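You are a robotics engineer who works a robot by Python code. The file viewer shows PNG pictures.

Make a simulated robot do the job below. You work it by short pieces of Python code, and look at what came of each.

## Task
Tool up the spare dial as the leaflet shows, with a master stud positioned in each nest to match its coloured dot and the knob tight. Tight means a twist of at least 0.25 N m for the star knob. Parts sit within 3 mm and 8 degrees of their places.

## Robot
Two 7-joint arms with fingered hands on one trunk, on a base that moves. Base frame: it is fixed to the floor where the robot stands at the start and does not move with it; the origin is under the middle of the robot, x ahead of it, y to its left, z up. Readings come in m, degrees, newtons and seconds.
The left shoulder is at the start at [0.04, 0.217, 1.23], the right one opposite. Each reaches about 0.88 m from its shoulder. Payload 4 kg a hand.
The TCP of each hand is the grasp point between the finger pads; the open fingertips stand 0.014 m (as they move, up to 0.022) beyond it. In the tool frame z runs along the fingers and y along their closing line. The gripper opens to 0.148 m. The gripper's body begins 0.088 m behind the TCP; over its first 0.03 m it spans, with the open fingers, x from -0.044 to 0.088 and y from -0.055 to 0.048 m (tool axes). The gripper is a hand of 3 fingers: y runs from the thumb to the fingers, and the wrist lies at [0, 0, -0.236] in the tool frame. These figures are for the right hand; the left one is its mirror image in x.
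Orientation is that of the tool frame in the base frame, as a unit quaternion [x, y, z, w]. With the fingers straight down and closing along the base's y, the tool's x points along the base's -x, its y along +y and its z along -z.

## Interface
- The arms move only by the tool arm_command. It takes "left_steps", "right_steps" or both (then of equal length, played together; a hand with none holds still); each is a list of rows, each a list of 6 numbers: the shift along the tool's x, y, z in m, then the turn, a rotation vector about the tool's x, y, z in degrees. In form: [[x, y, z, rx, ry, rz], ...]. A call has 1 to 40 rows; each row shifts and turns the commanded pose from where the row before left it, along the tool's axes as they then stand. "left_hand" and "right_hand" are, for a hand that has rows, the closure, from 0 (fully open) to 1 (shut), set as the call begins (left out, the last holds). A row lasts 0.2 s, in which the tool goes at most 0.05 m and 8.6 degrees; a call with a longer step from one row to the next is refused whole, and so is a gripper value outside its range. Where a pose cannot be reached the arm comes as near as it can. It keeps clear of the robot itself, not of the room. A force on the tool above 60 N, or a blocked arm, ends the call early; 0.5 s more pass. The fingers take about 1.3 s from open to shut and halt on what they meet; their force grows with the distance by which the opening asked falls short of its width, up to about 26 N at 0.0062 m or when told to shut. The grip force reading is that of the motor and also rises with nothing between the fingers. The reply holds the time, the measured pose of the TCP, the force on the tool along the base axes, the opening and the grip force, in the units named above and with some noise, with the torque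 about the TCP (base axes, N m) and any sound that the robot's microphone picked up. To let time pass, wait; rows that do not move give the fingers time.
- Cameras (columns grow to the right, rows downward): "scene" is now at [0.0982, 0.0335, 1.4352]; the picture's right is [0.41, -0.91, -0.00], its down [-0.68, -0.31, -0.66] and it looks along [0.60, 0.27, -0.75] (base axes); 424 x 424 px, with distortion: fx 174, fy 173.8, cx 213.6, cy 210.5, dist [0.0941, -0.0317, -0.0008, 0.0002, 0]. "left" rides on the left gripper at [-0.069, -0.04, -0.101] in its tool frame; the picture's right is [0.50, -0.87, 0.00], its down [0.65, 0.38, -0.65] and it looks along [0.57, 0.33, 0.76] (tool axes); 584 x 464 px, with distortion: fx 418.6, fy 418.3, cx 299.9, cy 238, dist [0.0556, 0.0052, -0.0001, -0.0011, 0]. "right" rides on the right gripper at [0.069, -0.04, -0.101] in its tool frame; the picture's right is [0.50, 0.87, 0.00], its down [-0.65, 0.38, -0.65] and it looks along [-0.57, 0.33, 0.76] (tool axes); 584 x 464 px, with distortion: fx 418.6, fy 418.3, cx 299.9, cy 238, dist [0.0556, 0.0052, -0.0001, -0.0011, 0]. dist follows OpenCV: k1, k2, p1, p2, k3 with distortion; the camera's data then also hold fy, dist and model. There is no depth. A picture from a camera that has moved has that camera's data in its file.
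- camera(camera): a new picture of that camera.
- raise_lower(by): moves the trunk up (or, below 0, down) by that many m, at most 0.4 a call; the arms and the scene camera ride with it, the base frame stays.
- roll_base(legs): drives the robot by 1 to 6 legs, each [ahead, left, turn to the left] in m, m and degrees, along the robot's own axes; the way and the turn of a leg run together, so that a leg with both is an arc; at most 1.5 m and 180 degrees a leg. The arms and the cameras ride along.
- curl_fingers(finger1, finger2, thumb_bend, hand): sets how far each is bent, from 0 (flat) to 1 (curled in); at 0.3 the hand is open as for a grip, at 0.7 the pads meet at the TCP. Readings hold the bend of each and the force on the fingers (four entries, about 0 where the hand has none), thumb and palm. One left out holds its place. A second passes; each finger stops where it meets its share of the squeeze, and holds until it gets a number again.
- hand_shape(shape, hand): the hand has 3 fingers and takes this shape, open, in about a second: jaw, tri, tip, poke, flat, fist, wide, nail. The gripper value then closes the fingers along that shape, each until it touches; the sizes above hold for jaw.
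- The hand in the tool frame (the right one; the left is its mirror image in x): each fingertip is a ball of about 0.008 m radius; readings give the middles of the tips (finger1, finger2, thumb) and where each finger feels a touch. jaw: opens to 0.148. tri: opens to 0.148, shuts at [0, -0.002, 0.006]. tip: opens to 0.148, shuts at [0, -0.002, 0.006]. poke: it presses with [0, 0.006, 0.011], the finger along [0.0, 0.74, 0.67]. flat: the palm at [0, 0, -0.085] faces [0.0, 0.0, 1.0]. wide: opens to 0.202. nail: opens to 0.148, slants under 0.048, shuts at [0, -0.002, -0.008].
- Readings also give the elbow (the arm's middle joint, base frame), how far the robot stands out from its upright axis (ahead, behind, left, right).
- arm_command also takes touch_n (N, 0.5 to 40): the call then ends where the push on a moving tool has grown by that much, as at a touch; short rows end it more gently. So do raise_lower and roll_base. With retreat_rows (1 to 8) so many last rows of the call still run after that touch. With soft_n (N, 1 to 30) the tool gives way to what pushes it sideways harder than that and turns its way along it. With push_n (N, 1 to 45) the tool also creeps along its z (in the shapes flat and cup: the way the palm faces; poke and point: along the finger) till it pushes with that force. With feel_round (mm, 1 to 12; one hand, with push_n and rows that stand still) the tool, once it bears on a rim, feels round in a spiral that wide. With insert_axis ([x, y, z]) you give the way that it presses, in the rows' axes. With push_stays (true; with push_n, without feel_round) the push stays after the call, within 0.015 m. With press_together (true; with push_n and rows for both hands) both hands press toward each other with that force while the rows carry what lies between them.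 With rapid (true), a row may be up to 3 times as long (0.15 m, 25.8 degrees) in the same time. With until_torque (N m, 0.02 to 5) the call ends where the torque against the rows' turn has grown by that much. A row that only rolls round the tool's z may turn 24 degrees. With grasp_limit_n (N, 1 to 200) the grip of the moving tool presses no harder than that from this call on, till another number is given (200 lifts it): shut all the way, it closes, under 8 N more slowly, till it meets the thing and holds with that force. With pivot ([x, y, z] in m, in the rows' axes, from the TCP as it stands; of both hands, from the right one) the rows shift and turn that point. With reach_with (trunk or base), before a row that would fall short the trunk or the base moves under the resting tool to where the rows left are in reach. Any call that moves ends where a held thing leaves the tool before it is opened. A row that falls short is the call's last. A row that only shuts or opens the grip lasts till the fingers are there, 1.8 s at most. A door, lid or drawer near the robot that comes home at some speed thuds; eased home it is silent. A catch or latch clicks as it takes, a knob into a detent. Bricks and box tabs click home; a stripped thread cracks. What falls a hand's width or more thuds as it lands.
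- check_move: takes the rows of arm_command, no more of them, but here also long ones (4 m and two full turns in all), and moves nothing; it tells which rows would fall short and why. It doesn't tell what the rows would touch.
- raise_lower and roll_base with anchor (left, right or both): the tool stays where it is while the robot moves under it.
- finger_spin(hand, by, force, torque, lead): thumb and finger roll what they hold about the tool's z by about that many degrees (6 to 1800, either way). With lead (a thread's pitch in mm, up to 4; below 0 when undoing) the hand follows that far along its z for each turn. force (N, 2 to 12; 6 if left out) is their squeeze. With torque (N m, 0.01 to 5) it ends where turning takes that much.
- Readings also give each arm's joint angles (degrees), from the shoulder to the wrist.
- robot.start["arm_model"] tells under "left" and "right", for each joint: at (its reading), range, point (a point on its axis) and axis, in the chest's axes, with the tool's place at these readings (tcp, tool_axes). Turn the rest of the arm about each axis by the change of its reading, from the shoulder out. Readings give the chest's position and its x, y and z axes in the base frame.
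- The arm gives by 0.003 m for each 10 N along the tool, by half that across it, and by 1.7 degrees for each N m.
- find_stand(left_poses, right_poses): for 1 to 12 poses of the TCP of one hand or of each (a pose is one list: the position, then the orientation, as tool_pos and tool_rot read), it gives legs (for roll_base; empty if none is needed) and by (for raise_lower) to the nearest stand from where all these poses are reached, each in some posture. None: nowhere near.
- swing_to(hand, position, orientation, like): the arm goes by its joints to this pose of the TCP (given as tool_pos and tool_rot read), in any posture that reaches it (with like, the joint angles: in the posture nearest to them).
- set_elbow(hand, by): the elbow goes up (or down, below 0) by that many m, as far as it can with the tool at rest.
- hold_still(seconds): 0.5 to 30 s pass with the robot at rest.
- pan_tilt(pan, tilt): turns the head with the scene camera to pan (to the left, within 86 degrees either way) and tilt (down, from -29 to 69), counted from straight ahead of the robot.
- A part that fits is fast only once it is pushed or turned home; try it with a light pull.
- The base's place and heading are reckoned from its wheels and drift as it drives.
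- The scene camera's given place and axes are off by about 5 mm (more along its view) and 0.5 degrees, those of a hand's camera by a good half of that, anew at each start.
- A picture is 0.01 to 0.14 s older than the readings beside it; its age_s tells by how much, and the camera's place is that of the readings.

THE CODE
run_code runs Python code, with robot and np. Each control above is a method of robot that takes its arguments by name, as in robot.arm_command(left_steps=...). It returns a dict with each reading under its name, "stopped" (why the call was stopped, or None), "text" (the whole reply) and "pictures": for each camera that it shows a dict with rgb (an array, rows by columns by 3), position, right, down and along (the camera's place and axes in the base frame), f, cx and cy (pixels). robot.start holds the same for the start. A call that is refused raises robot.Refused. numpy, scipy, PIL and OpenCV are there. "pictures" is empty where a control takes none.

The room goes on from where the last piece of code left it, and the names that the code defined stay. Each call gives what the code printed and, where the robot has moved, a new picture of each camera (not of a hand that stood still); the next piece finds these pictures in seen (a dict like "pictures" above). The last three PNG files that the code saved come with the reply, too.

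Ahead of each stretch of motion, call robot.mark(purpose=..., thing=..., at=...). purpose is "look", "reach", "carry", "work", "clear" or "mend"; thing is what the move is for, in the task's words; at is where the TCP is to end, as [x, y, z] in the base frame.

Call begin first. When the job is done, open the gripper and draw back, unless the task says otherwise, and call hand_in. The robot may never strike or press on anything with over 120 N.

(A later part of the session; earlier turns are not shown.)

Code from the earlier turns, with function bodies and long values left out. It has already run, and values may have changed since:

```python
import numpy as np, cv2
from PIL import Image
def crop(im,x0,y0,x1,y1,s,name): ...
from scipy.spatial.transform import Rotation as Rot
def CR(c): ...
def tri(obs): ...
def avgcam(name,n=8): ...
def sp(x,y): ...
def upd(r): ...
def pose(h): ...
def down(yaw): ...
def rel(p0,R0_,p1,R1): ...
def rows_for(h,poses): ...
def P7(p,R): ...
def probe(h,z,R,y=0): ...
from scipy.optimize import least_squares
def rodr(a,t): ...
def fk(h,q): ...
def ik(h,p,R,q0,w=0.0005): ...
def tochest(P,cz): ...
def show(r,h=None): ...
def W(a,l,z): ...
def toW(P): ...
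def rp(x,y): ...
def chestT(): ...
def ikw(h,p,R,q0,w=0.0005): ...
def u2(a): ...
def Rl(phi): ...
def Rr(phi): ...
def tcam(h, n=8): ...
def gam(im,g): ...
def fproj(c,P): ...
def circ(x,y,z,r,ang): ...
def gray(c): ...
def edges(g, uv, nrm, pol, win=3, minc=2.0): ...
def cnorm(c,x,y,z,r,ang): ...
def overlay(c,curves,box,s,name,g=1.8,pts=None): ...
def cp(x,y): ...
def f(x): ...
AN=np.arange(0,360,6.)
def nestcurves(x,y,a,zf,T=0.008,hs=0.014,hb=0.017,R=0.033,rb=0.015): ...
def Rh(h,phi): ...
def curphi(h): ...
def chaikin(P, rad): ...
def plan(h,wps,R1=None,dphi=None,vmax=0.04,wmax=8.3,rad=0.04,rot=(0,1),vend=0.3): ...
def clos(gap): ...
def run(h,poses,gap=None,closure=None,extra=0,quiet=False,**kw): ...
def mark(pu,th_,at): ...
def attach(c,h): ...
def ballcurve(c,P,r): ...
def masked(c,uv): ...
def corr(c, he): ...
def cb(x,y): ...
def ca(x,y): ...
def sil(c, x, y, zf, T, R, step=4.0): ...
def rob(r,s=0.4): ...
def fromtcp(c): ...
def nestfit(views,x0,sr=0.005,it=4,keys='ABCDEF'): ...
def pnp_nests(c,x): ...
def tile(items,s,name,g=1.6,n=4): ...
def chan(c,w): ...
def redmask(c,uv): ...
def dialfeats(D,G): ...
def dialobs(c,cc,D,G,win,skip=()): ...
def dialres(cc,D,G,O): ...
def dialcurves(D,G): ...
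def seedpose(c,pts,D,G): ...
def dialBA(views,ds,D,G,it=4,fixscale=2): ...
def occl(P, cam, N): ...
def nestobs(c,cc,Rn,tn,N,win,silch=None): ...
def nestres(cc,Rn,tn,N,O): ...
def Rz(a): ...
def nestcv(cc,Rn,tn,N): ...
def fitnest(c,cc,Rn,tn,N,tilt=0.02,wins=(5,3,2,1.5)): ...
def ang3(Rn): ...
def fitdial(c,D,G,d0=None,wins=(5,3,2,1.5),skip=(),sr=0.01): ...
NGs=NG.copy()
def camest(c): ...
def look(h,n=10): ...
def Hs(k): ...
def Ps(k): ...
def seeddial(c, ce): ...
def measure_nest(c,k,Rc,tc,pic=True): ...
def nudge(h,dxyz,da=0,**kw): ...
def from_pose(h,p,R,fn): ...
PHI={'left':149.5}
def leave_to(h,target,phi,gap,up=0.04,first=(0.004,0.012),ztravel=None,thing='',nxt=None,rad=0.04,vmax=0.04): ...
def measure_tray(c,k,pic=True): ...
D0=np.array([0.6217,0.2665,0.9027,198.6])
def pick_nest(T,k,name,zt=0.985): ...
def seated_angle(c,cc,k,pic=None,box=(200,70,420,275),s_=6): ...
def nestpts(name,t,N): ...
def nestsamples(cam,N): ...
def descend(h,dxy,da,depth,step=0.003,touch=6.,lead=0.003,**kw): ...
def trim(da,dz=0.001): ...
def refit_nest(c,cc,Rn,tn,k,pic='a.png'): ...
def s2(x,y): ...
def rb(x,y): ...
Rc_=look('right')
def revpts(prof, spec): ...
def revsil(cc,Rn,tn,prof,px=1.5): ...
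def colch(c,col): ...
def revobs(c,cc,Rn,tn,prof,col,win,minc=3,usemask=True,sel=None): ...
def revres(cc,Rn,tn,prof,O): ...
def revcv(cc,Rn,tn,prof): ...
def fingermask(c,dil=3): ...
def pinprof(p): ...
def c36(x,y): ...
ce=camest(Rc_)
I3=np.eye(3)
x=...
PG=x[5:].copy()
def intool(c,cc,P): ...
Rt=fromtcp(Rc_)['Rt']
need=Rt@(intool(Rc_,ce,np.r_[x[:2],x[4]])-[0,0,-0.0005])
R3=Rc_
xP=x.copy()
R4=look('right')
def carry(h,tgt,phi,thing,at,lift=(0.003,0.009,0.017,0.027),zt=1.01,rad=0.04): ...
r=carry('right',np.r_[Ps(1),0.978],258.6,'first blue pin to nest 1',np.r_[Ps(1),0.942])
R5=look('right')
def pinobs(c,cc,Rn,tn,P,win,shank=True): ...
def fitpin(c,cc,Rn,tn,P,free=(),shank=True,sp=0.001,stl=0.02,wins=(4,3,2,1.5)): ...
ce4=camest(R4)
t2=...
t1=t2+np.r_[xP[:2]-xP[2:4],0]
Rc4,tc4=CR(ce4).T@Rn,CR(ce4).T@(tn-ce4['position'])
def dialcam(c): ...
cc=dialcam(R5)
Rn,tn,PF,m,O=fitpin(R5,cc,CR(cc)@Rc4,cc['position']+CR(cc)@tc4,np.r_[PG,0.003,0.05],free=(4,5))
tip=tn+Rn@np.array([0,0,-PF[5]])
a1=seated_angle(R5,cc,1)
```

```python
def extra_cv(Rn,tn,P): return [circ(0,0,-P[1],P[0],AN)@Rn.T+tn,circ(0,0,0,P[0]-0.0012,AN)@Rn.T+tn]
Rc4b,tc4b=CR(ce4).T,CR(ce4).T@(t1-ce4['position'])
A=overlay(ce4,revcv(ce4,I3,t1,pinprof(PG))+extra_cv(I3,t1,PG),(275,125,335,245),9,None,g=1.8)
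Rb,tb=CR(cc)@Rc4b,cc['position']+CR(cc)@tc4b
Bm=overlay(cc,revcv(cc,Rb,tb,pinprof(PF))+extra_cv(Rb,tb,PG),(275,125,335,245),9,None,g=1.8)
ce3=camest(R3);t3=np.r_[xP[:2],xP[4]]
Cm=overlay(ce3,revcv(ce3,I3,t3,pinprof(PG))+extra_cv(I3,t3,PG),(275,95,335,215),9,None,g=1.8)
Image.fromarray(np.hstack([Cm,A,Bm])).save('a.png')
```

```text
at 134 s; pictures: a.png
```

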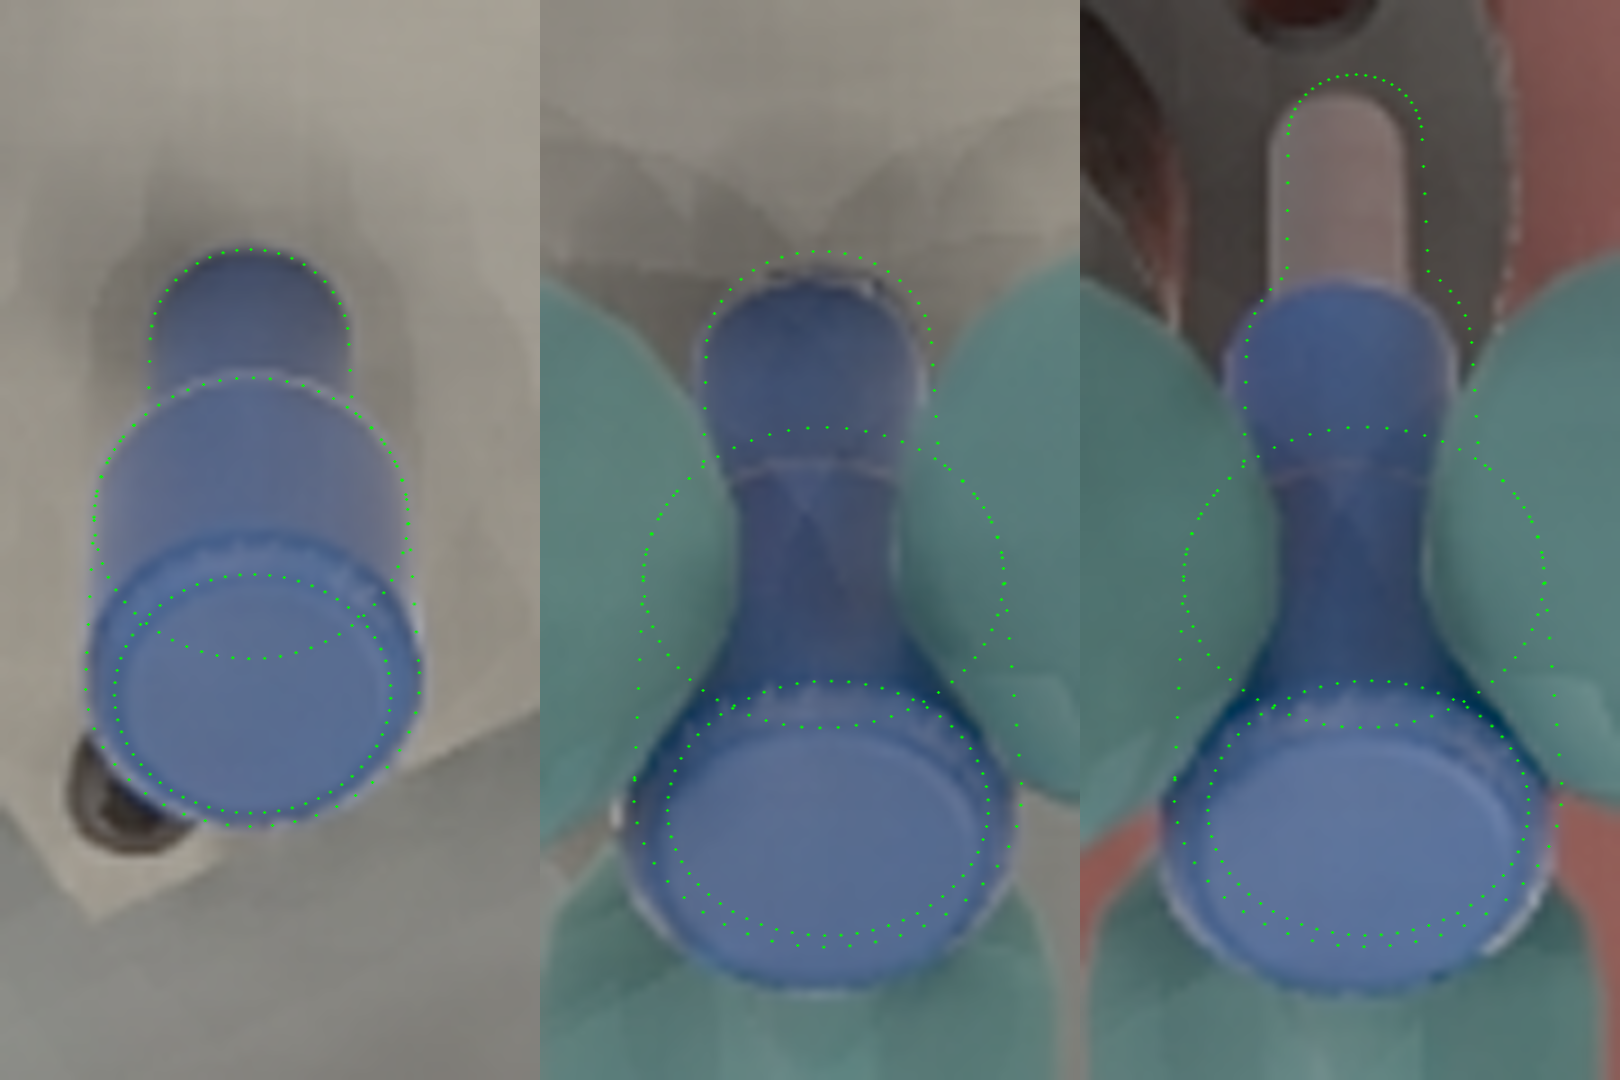

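```python
_po=pinobs
def pinobs(c,cc,Rn,tn,P,win,shank=True):
    O=_po(c,cc,Rn,tn,P,win,shank)
    if len(P)<=4: return O
    prof=pinprof(P);cam=Rn.T@(cc['position']-tn);a=np.degrees(np.arctan2(cam[1],cam[0]))+np.arange(-32,33,4.)
    sp=np.c_[np.full(len(a),3),np.ones(len(a)),a,np.zeros((len(a),2)),np.ones(len(a))]
    uv=fproj(cc,revpts(prof,sp)@Rn.T+tn);s2_=sp.copy();s2_[:,2]+=0.5;tg=fproj(cc,revpts(prof,s2_)@Rn.T+tn)-uv;tg/=np.linalg.norm(tg,axis=1)[:,None]
    n=np.c_[tg[:,1],-tg[:,0]];n*=-np.sign(n[:,1:2])
    e,ok,b=edges(colch(c,'blue'),uv,n,-1,win,2.5)
    return np.r_[O[0],sp[ok]],np.r_[O[1],e[ok]],np.r_[O[2],n[ok]],np.r_[O[3],np.ones(ok.sum())]
for stl in (0.02,0.005):
    Rn,tn,PF,m,O=fitpin(R5,cc,CR(cc)@Rc4,cc['position']+CR(cc)@tc4,np.r_[PG,0.003,0.05],free=(4,5),stl=stl);print(PF*1000,m,np.degrees(Rn[:2,2]),intool(R5,cc,tn)*1000)
    tip=tn+Rn@np.array([0,0,-PF[5]]);print('tip',tip,'hole',Ps(1),D0[2]+NGs[1])
def pinhole(c,cc,k,pic=None):
    # the flange's pin hole: outer edge of its chamfer, on the flange's top
    z=D0[2]+NGs[1];x=np.r_[Ps(k),0.0042];ang=np.arange(0,360,8.)
    if 'lg' not in c: c['lg']=40*np.log(gray(c)+6)
    for w in (2.5,1.5,1.2):
        uv,n=cnorm(cc,x[0],x[1],z,x[2],ang);e,ok,b=edges(c['lg'],uv,n,1,w,1.0);ok&=~masked(c,e)
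        s=least_squares(lambda x:np.r_[rob(((fproj(cc,circ(x[0],x[1],z,x[2],ang[ok]))-e[ok])*n[ok]).sum(1),0.3),(x[2]-0.0042)/0.0003],x,x_scale=0.001);x=s.x
    d=x[:2]-Ps(k);u=u2(D0[3]+60*(k-1))
    print('flange hole vs dial hole: radial %.2f tangential %.2f mm, r %.2f, n %d'%(d@u*1000,d@[-u[1],u[0]]*1000,x[2]*1000,ok.sum()))
    return x,e[ok]
xh,pts=pinhole(R5,cc,1)
overlay(cc,revcv(cc,Rn,tn,pinprof(PF))+[circ(xh[0],xh[1],D0[2]+NGs[1],xh[2],AN)],(255,100,355,245),8,'a.png',g=2,pts=np.r_[O[1],pts]);
```

```text
[ 6.8143 14.2076  4.6388 30.9726  3.0016 50.5374] 0.04516314590426386 [-0.0274  1.0974] [-0.3162  0.606  -2.2193]
tip [0.4798 0.2183 0.9325] hole [0.4814 0.2193] 0.9118388354632434
[ 6.8143 14.2076  4.6388 30.9726  2.9926 50.8663] 0.047471161175681675 [-0.1127  0.5111] [ 0.2985  0.2228 -2.98  ]
tip [0.4798 0.2181 0.9329] hole [0.4814 0.2193] 0.9118388354632434
flange hole vs dial hole: radial -0.33 tangential -0.33 mm, r 4.07, n 45
at 134 s; pictures: a.png
```

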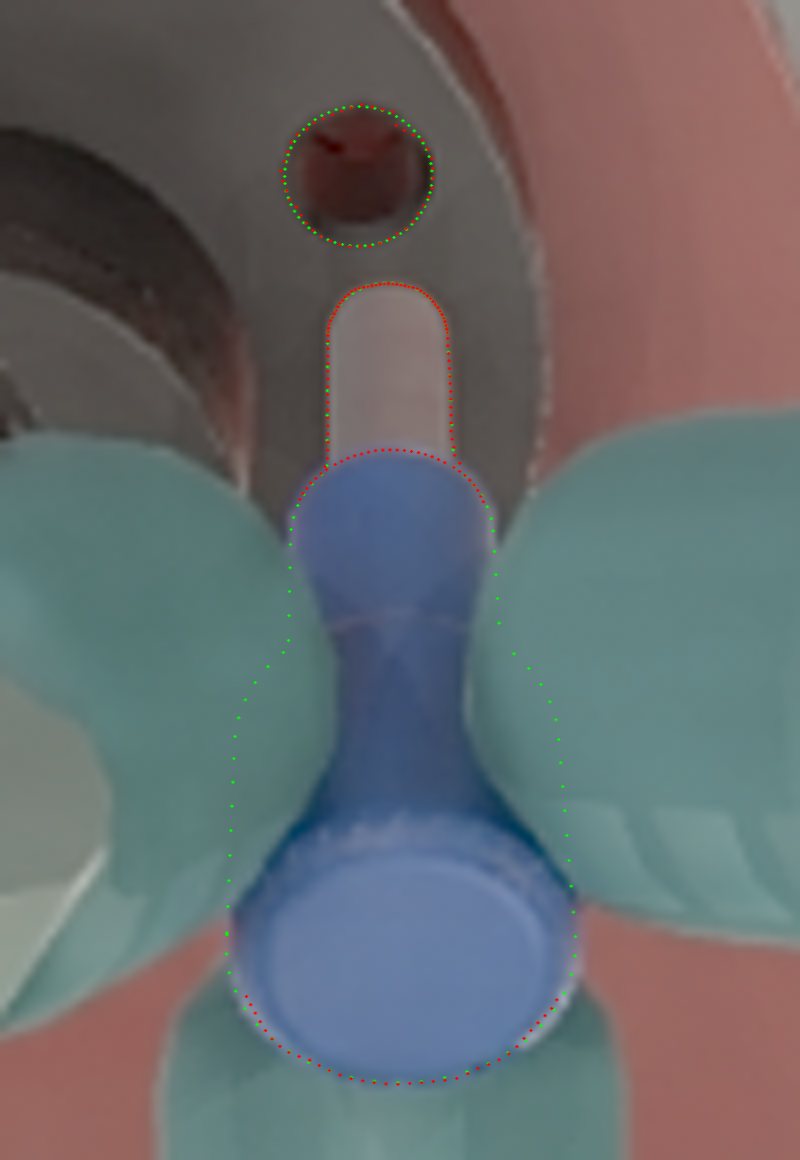

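```python
PF=np.r_[PG,0.003,0.0507]
def measure_pin(c,k,Rc,tc,pic='a.png'):
    cc=dialcam(c);best=None
    for dz in (0,0.002,-0.002):
        Rn,tn,_,m,O=fitpin(c,cc,CR(cc)@Rc,cc['position']+CR(cc)@tc+[0,0,dz],PF,stl=0.01,wins=(5,3,2,1.5))
        sc_=np.exp(-(revres(cc,Rn,tn,pinprof(PF),O)/0.25)**2).sum()
        if best is None or sc_>best[0]+2: best=(sc_,Rn,tn,m,O)
    sc_,Rn,tn,m,O=best
    tip=tn+Rn@np.array([0,0,-PF[5]]);zf=D0[2]+NGs[1]
    tg=Ps(k)+HOFF.get(k,np.zeros(2))
    print('pin score %.0f med %.2f'%(sc_,m),'tilt',np.degrees(Rn[:2,2]).round(2),'in tool',(intool(c,cc,tn)*1000).round(1),'need mm',((tg-tip[:2])*1000).round(2),'tip over flange %.1f'%((tip[2]-zf)*1000))
    if pic: overlay(cc,revcv(cc,Rn,tn,pinprof(PF))+[circ(*tg,zf,0.0041,AN)]+nestcv(cc,Rz(D0[3]+60*(k-1)),np.r_[Hs(k),zf],NGs),(200,70,410,245),6,pic,g=2,pts=O[1])
    return dict(dxy=tg-tip[:2],h=tip[2]-zf,Rc=CR(cc).T@Rn,tc=CR(cc).T@(tn-cc['position']),cc=cc,Rn=Rn,tn=tn)
HOFF={1:xh[:2]-Ps(1)}
M=measure_pin(R5,1,CR(cc).T@Rn,CR(cc).T@(tn-cc['position']),pic=None)
r=run('right',nudge('right',[*M['dxy'],0.004-M['h']],vmax=0.008),extra=2)
Rc_=look('right');M=measure_pin(Rc_,1,M['Rc'],M['tc'])
```

```text
dial fit n 109 med 0.10 cam shift mm [-0.2 -2.1  1.9] rot [0.01 0.11 0.09] sd [0.11 0.1  0.07]
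pin score 121 med 0.05 tilt [-0.08  0.81] in tool [-0.   0.4 -2.6] need mm [1.76 1.48] tip over flange 20.8
t 135.4 stopped None
right p [0.4811 0.2217 0.963 ] yaw/tilt [48.7  0.1 -0. ] F [0.1, 0.0, -0.9] M [0.04, -0.04, 0.02] gap 0.0112 gf 12.3 ff [10.4, 9.9, 0.0, 0.0, 9.7, 0.1] q [85.6, 12.0, -92.0, 127.6, -130.9, 110.0, 139.6]
  + left_mean force : [-0.4, 0.03, -0.51]
  + right_mean force : [-0.21, 0.01, -0.29]
  + right_touch : [[0.0064, 0.0032, 0.0049], [-0.0067, 0.0038, 0.0053], [0.0001, -0.007, 0.0051]]
  + right joints allow a turn about the tool's z of : [60.0, -330.0]
dial fit n 91 med 0.10 cam shift mm [ 0.3 -1.1  0.9] rot [-0.07  0.03  0.15] sd [0.16 0.1  0.06]
pin score 120 med 0.05 tilt [-0.1   0.95] in tool [-0.2  0.5 -2.4] need mm [-0.29 -0.79] tip over flange 3.4
at 135 s; pictures: scene, right, a.png
```

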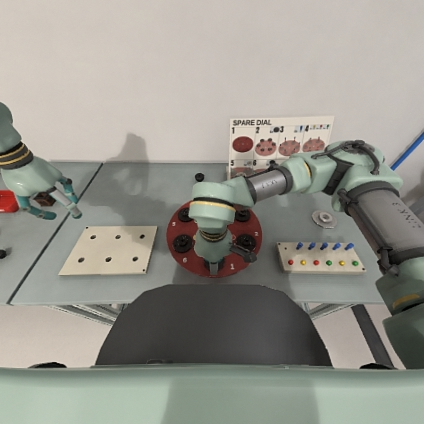

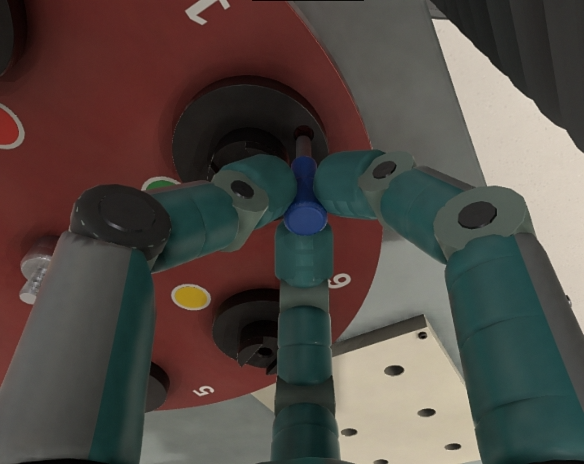

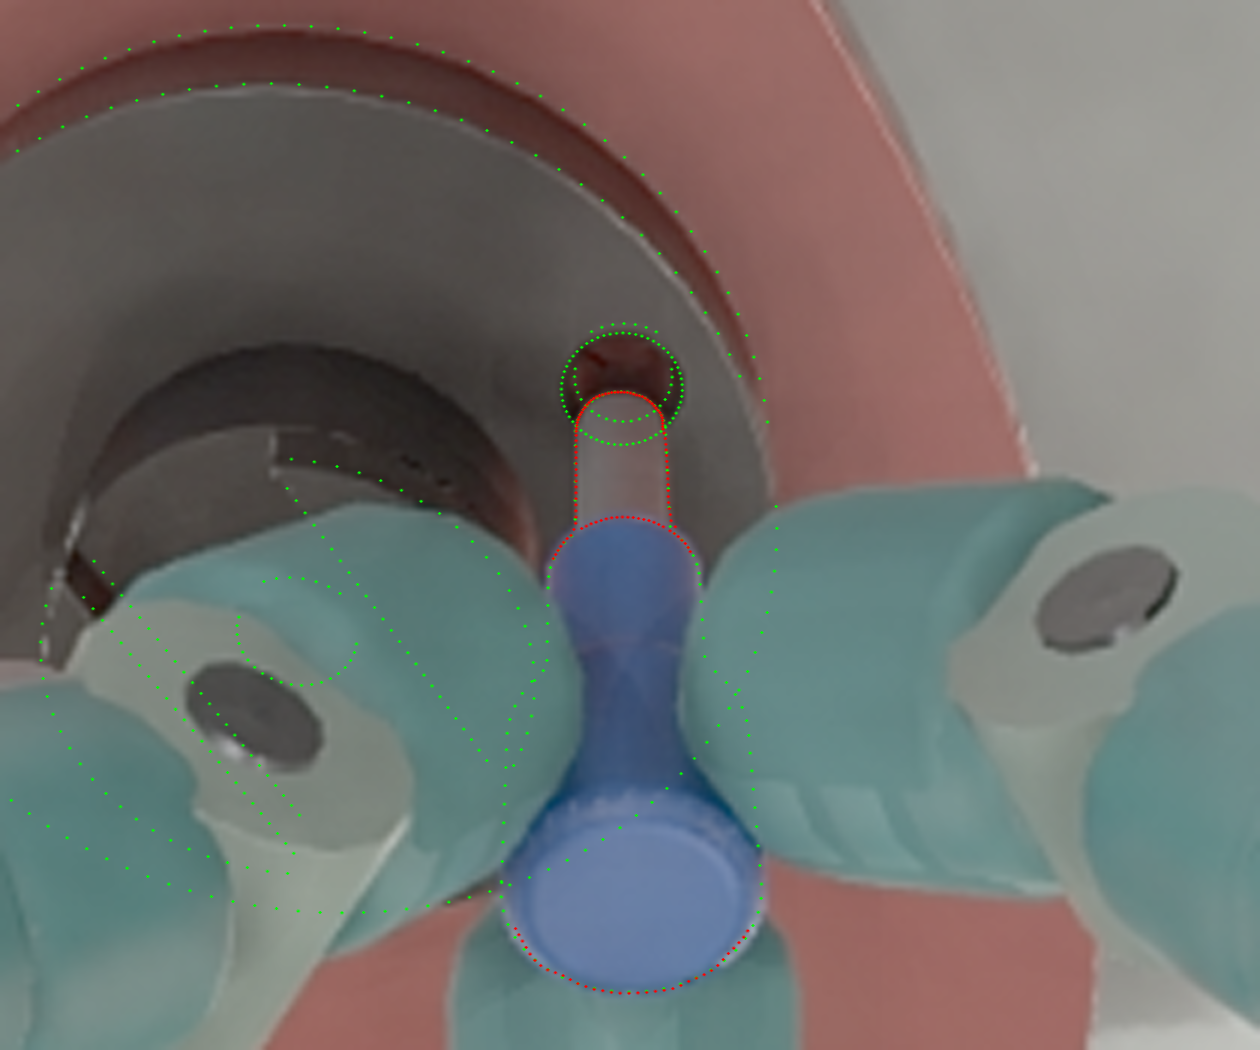

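```python
r=descend('right',M['dxy'],0,M['h']+0.0197+0.003,step=0.002,touch=6)
Rc_=look('right');M2=measure_pin(Rc_,1,M['Rc'],M['tc'])
```

```text
t 138.2 stopped stopped in row 11 (right hand): the force on the tool changed by as much as was asked; the commanded pose now lies on the row's line, as far along as the tool got
right p [0.4824 0.2198 0.9473] yaw/tilt [48.7  0.1 -0. ] F [-0.6, -1.5, -0.4] M [0.01, -0.02, 0.0] gap 0.0113 gf 11.9 ff [11.1, 10.2, 0.1, 0.0, 10.4, 0.0] q [84.0, 12.2, -93.7, 127.6, -132.9, 109.1, 139.9]
  + right_touch : [[0.0063, 0.0041, 0.0054], [-0.006, 0.0041, 0.0051], [0.0002, -0.0062, 0.0049]]
  + right joints allow a turn about the tool's z of : [60.0, -330.0]
  + stopped in row 11 (right hand) : the force on the tool changed by as much as was asked; the commanded pose now lies on the row's line, as far along as the tool got
dial fit n 74 med 0.10 cam shift mm [ 0.  -1.2  1.3] rot [-0.05  0.04  0.04] sd [0.17 0.11 0.07]
pin score 59 med 0.12 tilt [-0.13  2.02] in tool [-0.5  0.9 -2.1] need mm [0.21 1.31] tip over flange -12.6
at 138 s; pictures: scene, right, a.png
```

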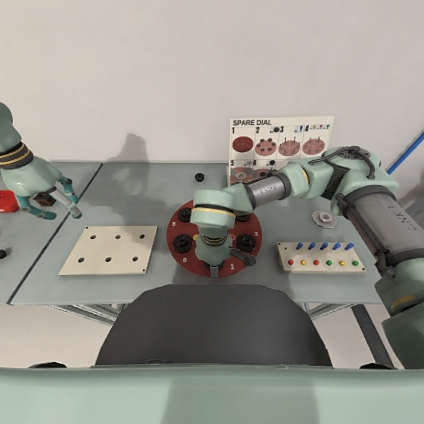

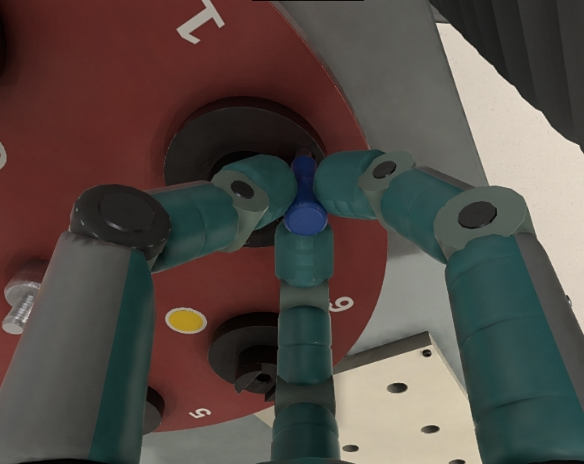

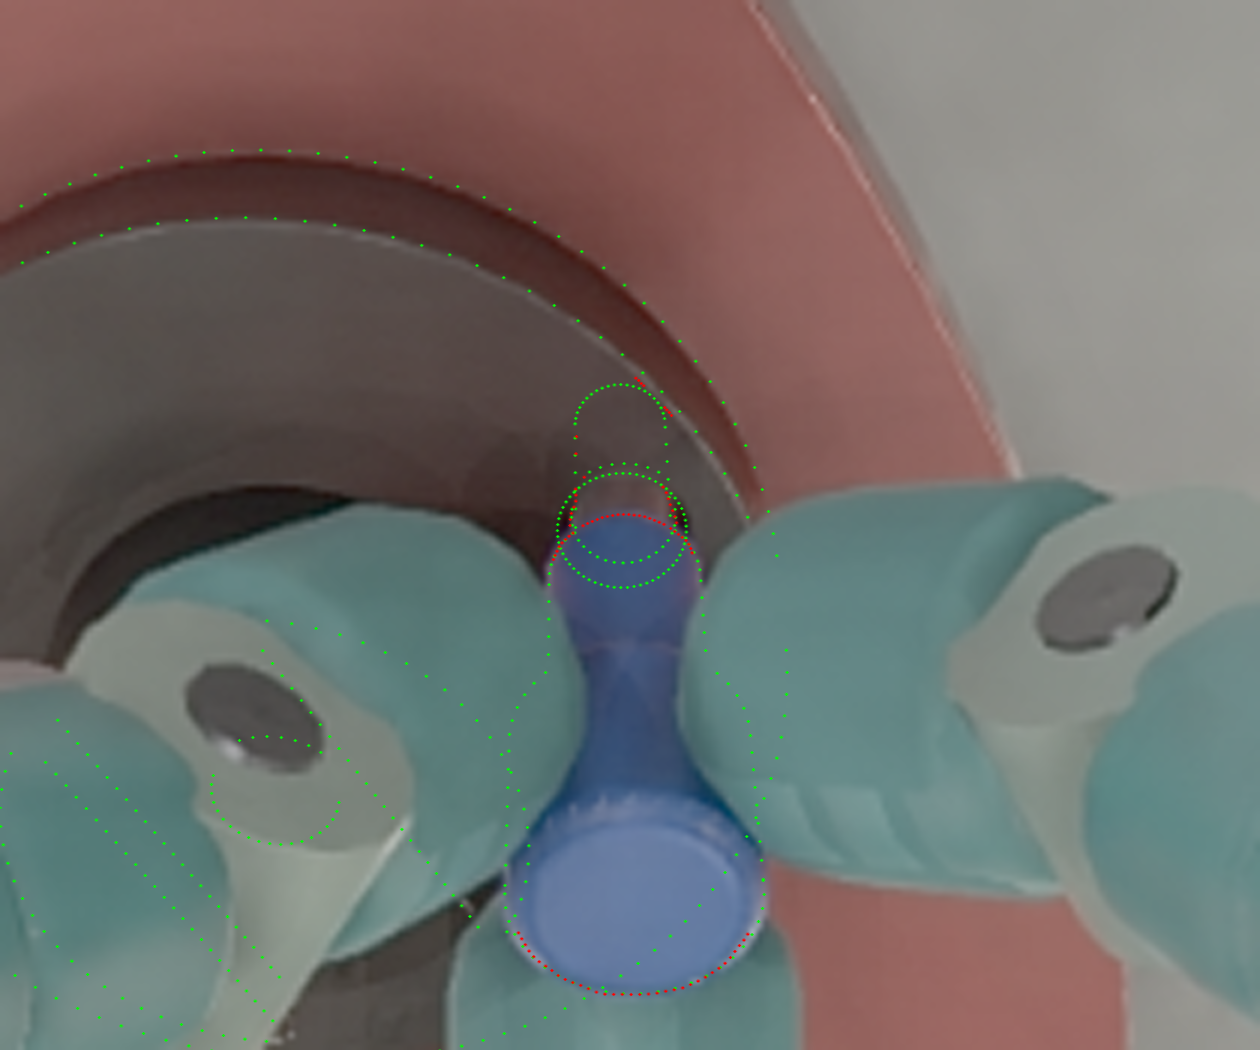

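```python
mark('work','press first blue pin home',np.r_[Ps(1),0.940])
r=descend('right',[-0.0001,-0.0003],0,0.0115,step=0.0013,touch=15)
print(r['text'][-300:])
Rc_=look('right');M2=measure_pin(Rc_,1,M['Rc'],M['tc'])
```

```text
t 140.3 stopped None
right p [0.482  0.2206 0.941 ] yaw/tilt [48.7 -0.1 -0.2] F [-0.3, -1.1, 10.1] M [-0.04, -0.01, -0.04] gap 0.0113 gf 12.3 ff [12.9, 12.1, 0.1, 0.1, 11.5, 0.0] q [83.3, 12.3, -94.4, 127.3, -133.8, 108.6, 139.9]
  + right_touch : [[0.0062, 0.0044, 0.0054], [-0.0056, 0.0033, 0.0054], [0.0008, -0.0068, 0.0047]]
  + right joints allow a turn about the tool's z of : [60.0, -340.0]
  + heard : snap
unk travel left (down, up): [-0.401, 0.105]
robot x, y, heading: [0.1866, 0.1214, 17.8]
stands out: [0.495, 0.276, 0.623, 0.33]
chest position: [0.1888, 0.1266, 1.2297]
chest axes: [[0.9505, 0.3108, -0.0032], [-0.3108, 0.9505, -0.0016], [0.0026, 0.0025, 1.0]]
head pan, tilt: [-0.1, 50.0]
heard: snap
dial fit n 71 med 0.11 cam shift mm [-0.5 -2.4  0.6] rot [-0.04  0.09  0.01] sd [0.17 0.11 0.14]
pin score 49 med 0.12 tilt [0.66 1.36] in tool [-0.2  0.3 -3.2] need mm [0.41 1.55] tip over flange -17.7
at 140 s; pictures: scene, right, a.png
```

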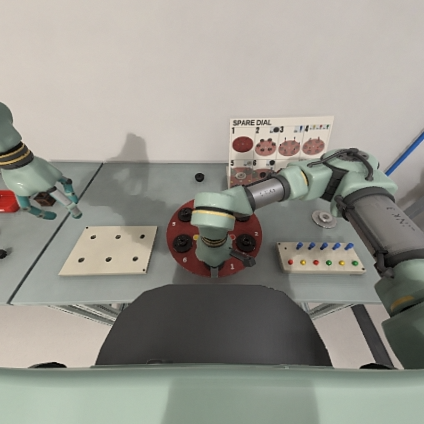

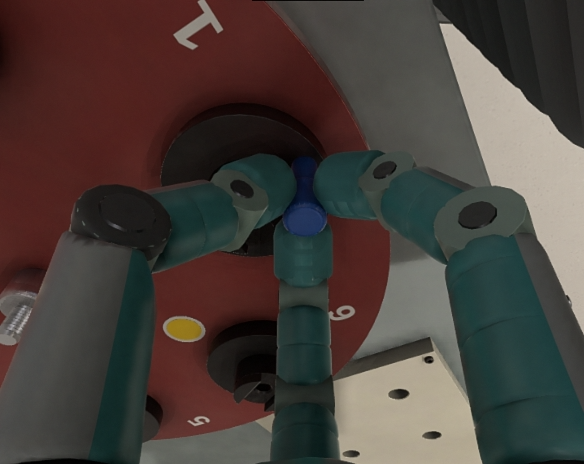

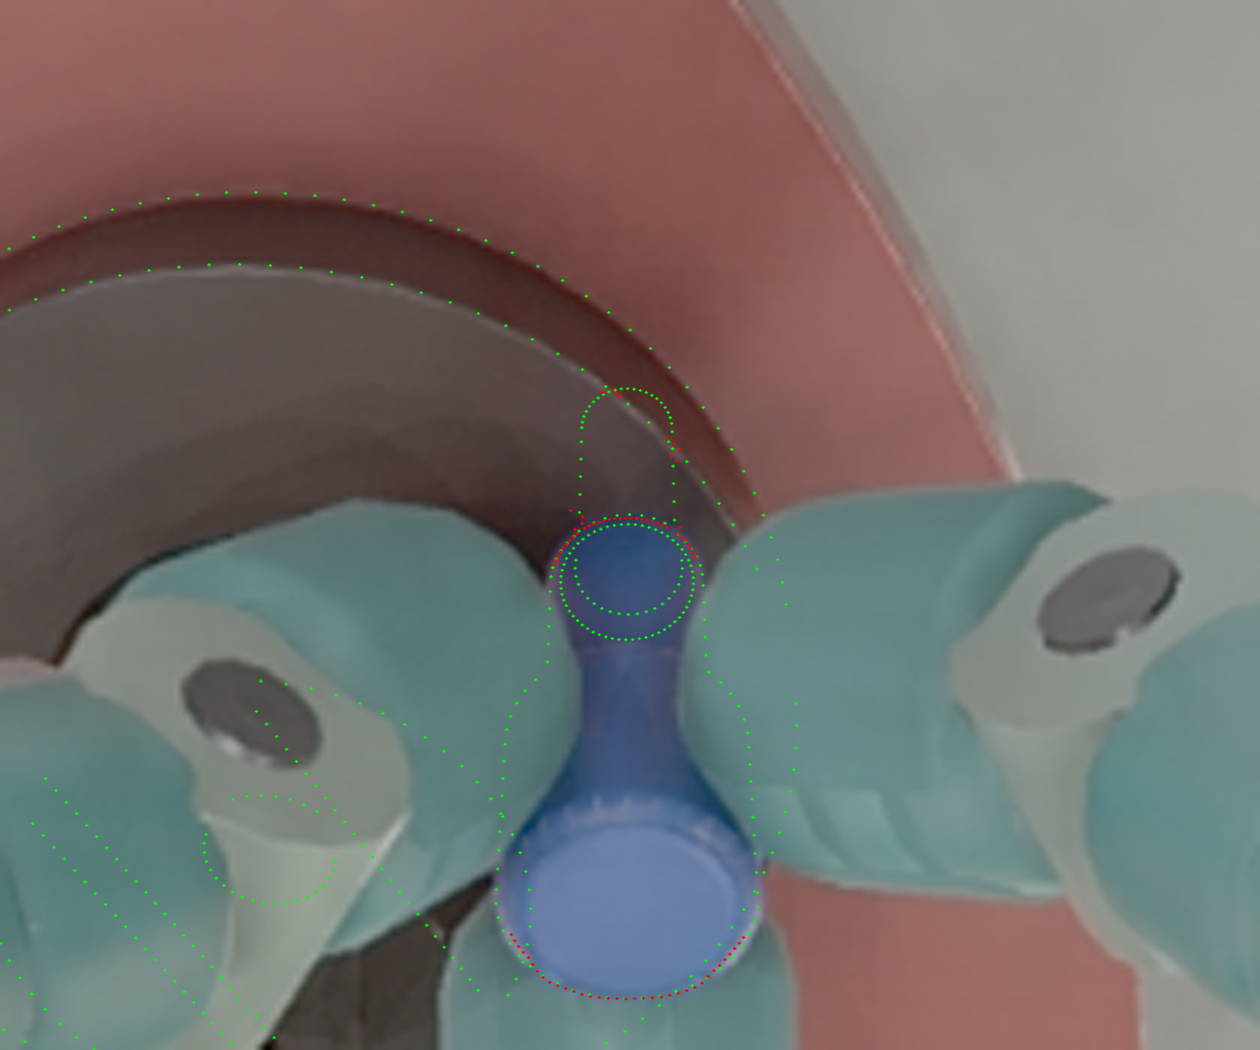

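```python
z0=M2['cc']['position'][2];zt0=M2['tn'][2]
r=show(robot.arm_command(right_steps=[[0,0,0.0012,0,0,0]]*2+[[0]*6]*2),'right')
Rc_=look('right');M3=measure_pin(Rc_,1,M['Rc'],M['tc'],pic=None);print('camera sank %.2f'%((z0-M3['cc']['position'][2])*1000),'pin sank %.2f'%((zt0-M3['tn'][2])*1000))
r=show(robot.arm_command(right_steps=[[0,0,-0.003,0,0,0]]*2+[[0,0,-0.0015,0,0,0]]*2+[[0]*6]*3),'right')
Rc_=look('right');M3=measure_pin(Rc_,1,M['Rc'],M['tc']);print('camera sank %.2f'%((z0-M3['cc']['position'][2])*1000),'pin sank %.2f'%((zt0-M3['tn'][2])*1000))
```

```text
t 141.2 stopped None
right p [0.4822 0.2204 0.9388] yaw/tilt [48.7 -0.1  0. ] F [-1.1, -0.9, 17.4] M [0.0, 0.0, -0.01] gap 0.0112 gf 11.9 ff [14.3, 13.3, 0.0, 0.1, 12.5, 0.0] q [83.3, 12.4, -94.5, 127.3, -134.0, 108.5, 139.8]
  + left_mean force : [0.02, -0.14, -0.15]
  + right_mean force : [-0.59, -1.02, 16.64]
  + right_touch : [[0.0065, 0.0038, 0.0053], [-0.0059, 0.003, 0.0046], [0.0015, -0.0076, 0.0052]]
  + right joints allow a turn about the tool's z of : [60.0, -340.0]
dial fit n 70 med 0.10 cam shift mm [-0.9 -1.3  1.2] rot [-0.06  0.08  0.  ] sd [0.17 0.11 0.14]
pin score 49 med 0.16 tilt [0.44 1.37] in tool [-0.6  0.7 -3.2] need mm [0.25 1.33] tip over flange -18.4
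camera sank 0.87 pin sank 0.72
t 142.7 stopped None
right p [0.4811 0.2206 0.9416] yaw/tilt [48.7  0.  -0.3] F [0.2, -2.4, -1.8] M [-0.03, 0.01, -0.01] gap 0.0113 gf 12.2 ff [11.4, 9.7, 0.1, 0.0, 10.4, 0.1] q [83.4, 12.1, -94.3, 127.3, -133.6, 108.8, 140.0]
  + left_mean force : [-0.31, -0.25, 0.2]
  + right_mean force : [-0.19, -1.75, -0.94]
  + right_touch : [[0.0065, 0.0042, 0.0045], [-0.0063, 0.0034, 0.0049], [0.0006, -0.0071, 0.0051]]
  + right joints allow a turn about the tool's z of : [60.0, -340.0]
dial fit n 72 med 0.07 cam shift mm [ 0.1 -2.   2. ] rot [0.03 0.01 0.03] sd [0.17 0.11 0.14]
pin score 53 med 0.09 tilt [0.25 1.62] in tool [-0.3  0.3 -2.1] need mm [0.09 1.57] tip over flange -17.8
camera sank -1.23 pin sank 0.11
at 143 s; pictures: scene, a.png
```

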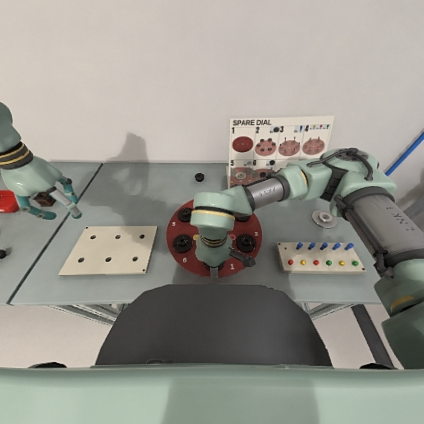

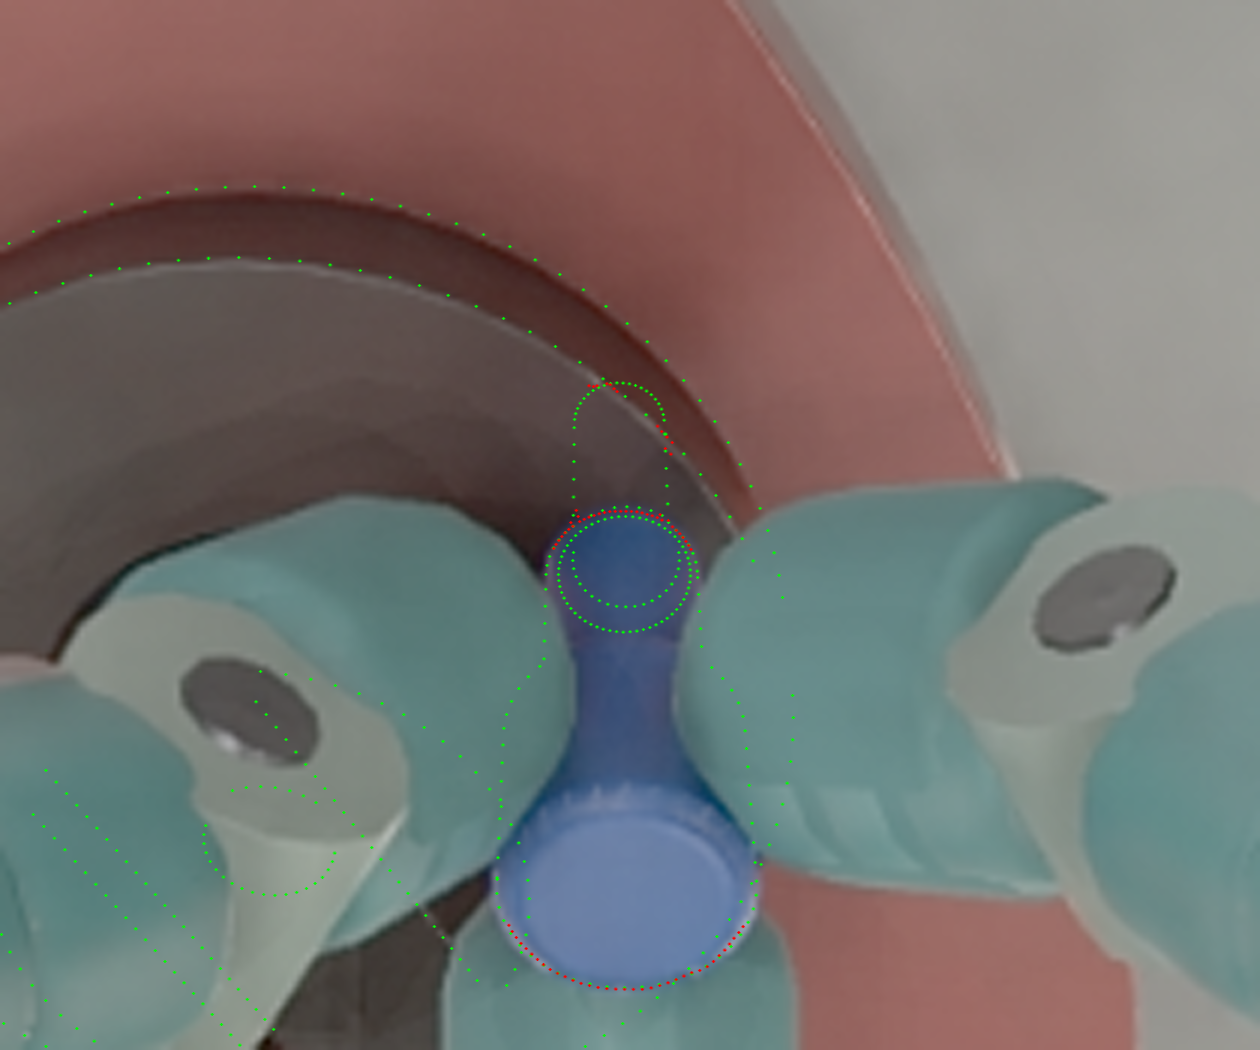

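```python
r=show(robot.arm_command(right_steps=[[0,0,-0.0014,0,0,0]]+[[0]*6]*3),'right')
Rc_=look('right');M3=measure_pin(Rc_,1,M['Rc'],M['tc'],pic=None);print('camera sank %.2f'%((z0-M3['cc']['position'][2])*1000),'pin sank %.2f'%((zt0-M3['tn'][2])*1000))
```

```text
t 143.6 stopped None
right p [0.4812 0.2204 0.9419] yaw/tilt [48.8 -0.1 -0.2] F [-0.3, -1.1, -5.1] M [-0.06, 0.0, 0.0] gap 0.011 gf 11.5 ff [10.8, 9.8, 0.0, 0.1, 9.6, 0.1] q [83.5, 12.2, -94.3, 127.4, -133.6, 108.8, 140.0]
  + left_mean force : [0.14, 0.27, 0.09]
  + right_mean force : [-0.16, -1.52, -4.96]
  + right_touch : [[0.0063, 0.0041, 0.005], [-0.0062, 0.0032, 0.0052], [0.0009, -0.0075, 0.0057]]
  + right joints allow a turn about the tool's z of : [60.0, -340.0]
dial fit n 71 med 0.08 cam shift mm [ 0.1 -2.   1.9] rot [ 0.05 -0.01  0.04] sd [0.17 0.11 0.14]
pin score 63 med 0.07 tilt [0.71 1.53] in tool [-0.4  0.3 -1.9] need mm [0.31 1.59] tip over flange -17.8
camera sank -1.42 pin sank 0.10
at 144 s; pictures: scene
```

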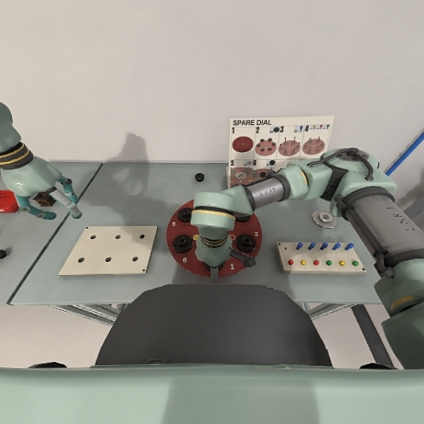

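```python
PF=np.r_[PG,0.003,0.0507]*1.0135
INH=dict(Rc=M['Rc'],tc=M['tc']*1.0135)
def find_rev(c,P0,prof,col,name='',pic=None,ztool=0.,sz=None):
    ce=camest(c);best=None
    for dx,dy in ((0,0),(.003,0),(-.003,0),(0,.003),(0,-.003)):
        t=np.array(P0,float)+[dx,dy,0]
        try:
            for w in (9,6,3,2,1.5):
                O=revobs(c,ce,I3,t,prof,col,w)
                s=least_squares(lambda d:np.r_[revres(ce,I3,t+d,prof,O),0.3*(t[2]+d[2]-P0[2])/(sz or 0.003)],np.zeros(3),x_scale=0.001);t=t+s.x
        except Exception as ex: continue
        sc_=np.exp(-(s.fun/0.25)**2).sum()
        if best is None or sc_>best[0]: best=(sc_,t,np.median(np.abs(s.fun)),O)
    sc_,t,m,O=best;tl=intool(c,ce,t);need=fromtcp(c)['Rt']@(tl-[0,0,ztool])
    print(name,'score %.0f med %.2f'%(sc_,m),'at',t,'in tool',(tl*1000).round(1),'need',(need*1000).round(1))
    if pic: overlay(ce,revcv(ce,I3,t,prof),(200,70,410,260),5,pic,g=1.4,pts=O[1])
    return dict(need=need,t=t,score=sc_,ce=ce)
PIN=[xP[:2]+i*np.array([0.0125,-0.0379]) for i in range(6)]
r=leave_to('right',np.r_[PIN[1],0.921],258.6,0.028,up=0.045,thing='first blue pin',nxt='second blue pin')
Rc_=look('right');T=find_rev(Rc_,np.r_[PIN[1],0.8965],pinprof(PG),'blue','pin 2','a.png',ztool=-0.0003)
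```

```text
t 148.8 stopped None
right p [ 0.6597 -0.0272  0.922 ] yaw/tilt [48.6 -0.3  0.1] F [-0.2, 0.4, -0.5] M [-0.02, -0.01, -0.01] gap 0.0287 gf 0.0 ff [0.1, 0.1, 0.0, 0.1, 0.1, 0.1] q [85.8, 60.1, -99.2, 121.6, -127.9, 95.7, 92.9]
  + left_mean force : [0.62, -0.47, 0.44]
  + right_mean force : [0.37, 0.76, -0.12]
  + right joints allow a turn about the tool's z of : [110.0, -280.0]
pin 2 score 134 med 0.05 at [ 0.6579 -0.0273  0.8967] in tool [ 2.3  1.4 24.7] need [ -2.5  -0.7 -25.1]
at 149 s; pictures: scene, right, a.png
```

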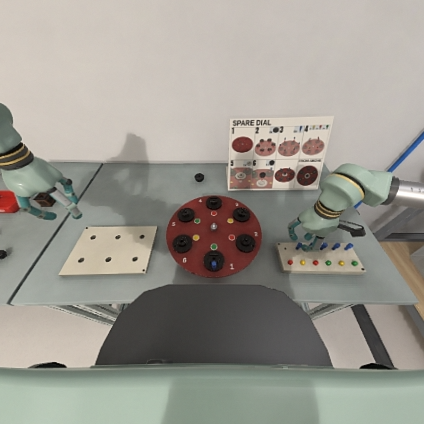

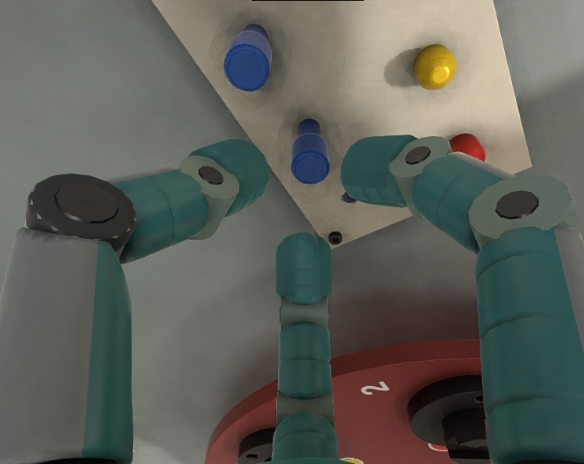

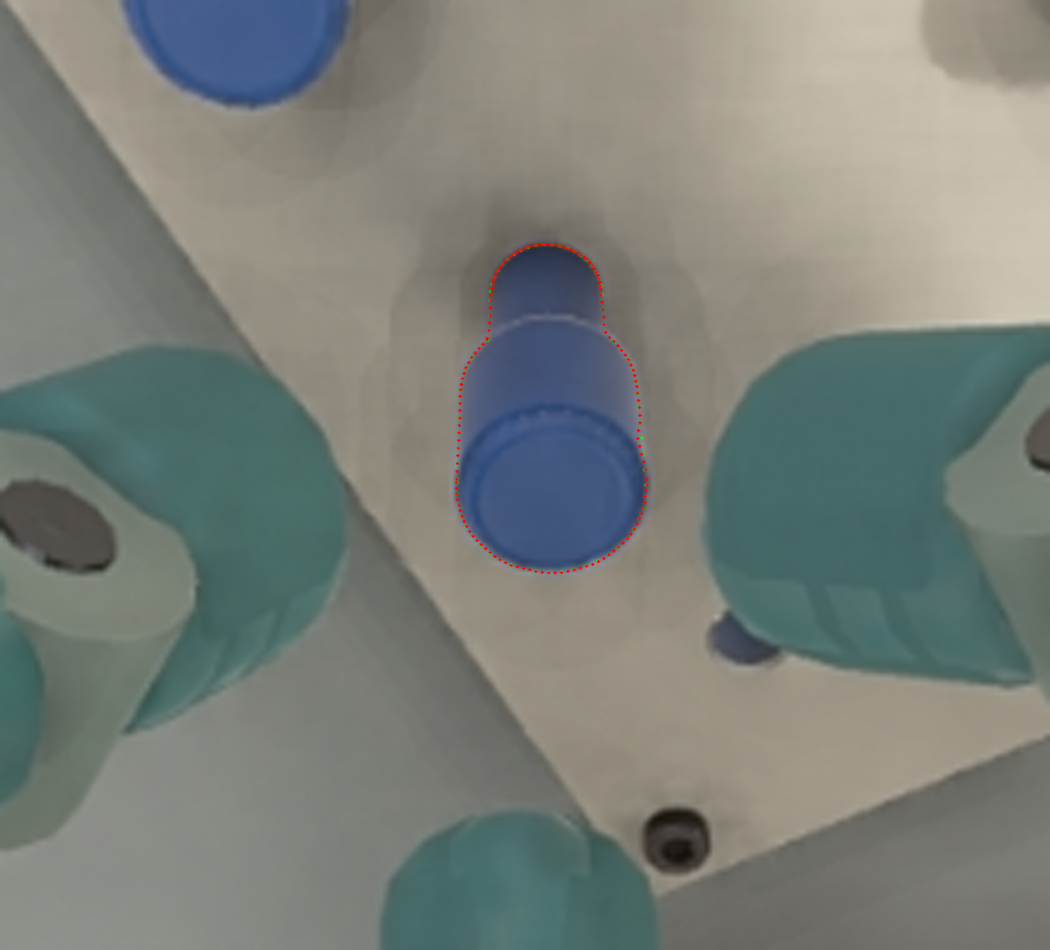

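```python
def grab(h,need,lim,lo,hi,vmax=0.012):
    r=run(h,nudge(h,need,vmax=vmax),quiet=True)
    assert not r['stopped'],r['stopped']
    r=show(robot.arm_command(**{h+'_steps':[[0]*6]*2,h+'_hand':1.0},grasp_limit_n=lim),h)
    assert lo<r[h+'_finger_gap']<hi,'grip?'
    return r
def hover_pin(k,phi,name):
    r=carry('right',np.r_[Ps(k),0.975],phi,name+' to nest %d'%k,np.r_[Ps(k),0.941],zt=1.015)
    c=look('right');cc=dialcam(c);xh,pts=pinhole(c,cc,k);HOFF[k]=xh[:2]-Ps(k)
    return c,measure_pin(c,k,INH['Rc'],INH['tc'])
grab('right',T['need'],12,0.009,0.015)
Rc_,M=hover_pin(3,258.6,'second blue pin')
```

```text
t 151.4 stopped None
right p [ 0.6573 -0.0276  0.8958] yaw/tilt [48.6 -0.3  0.1] F [0.6, 0.5, -0.3] M [0.03, 0.01, 0.01] gap 0.0117 gf 12.2 ff [9.5, 10.0, 0.0, 0.1, 10.1, 0.0] q [82.2, 59.9, -99.7, 121.1, -130.2, 92.8, 94.6]
  + left_mean force : [0.0, 0.17, 0.05]
  + right_mean force : [0.11, 0.03, 0.22]
  + right_touch : [[0.0048, 0.0029, 0.0051], [-0.0078, 0.0033, 0.0048], [0.0003, -0.0074, 0.0045]]
  + right joints allow a turn about the tool's z of : [110.0, -280.0]
t 155.3 stopped None
right p [0.7315 0.1694 0.9749] yaw/tilt [48.8  0.2  0.1] F [-0.1, -0.9, 0.7] M [0.03, -0.02, 0.0] gap 0.0126 gf 12.1 ff [9.5, 10.8, 0.1, 0.0, 11.2, 0.1] q [91.7, 27.9, -95.4, 91.3, -120.7, 102.6, 90.7]
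  + left_mean force : [0.15, 0.01, 0.25]
  + right_mean force : [-0.21, 0.37, -0.17]
  + right_touch : [[0.005, 0.0027, 0.0044], [-0.007, 0.0029, 0.0049], [0.0002, -0.0081, 0.0052]]
  + right joints allow a turn about the tool's z of : [110.0, -260.0]
dial fit n 88 med 0.09 cam shift mm [-0.9 -0.3  1.2] rot [-0.03  0.02 -0.08] sd [0.18 0.11 0.07]
flange hole vs dial hole: radial -0.22 tangential 0.05 mm, r 3.64, n 35
dial fit n 88 med 0.09 cam shift mm [-0.9 -0.3  1.2] rot [-0.03  0.02 -0.08] sd [0.18 0.11 0.07]
pin score 111 med 0.09 tilt [0.93 0.15] in tool [-1.4 -0.1 -1.5] need mm [ 1.27 -1.35] tip over flange 14.3
at 155 s; pictures: scene, right, a.png
```

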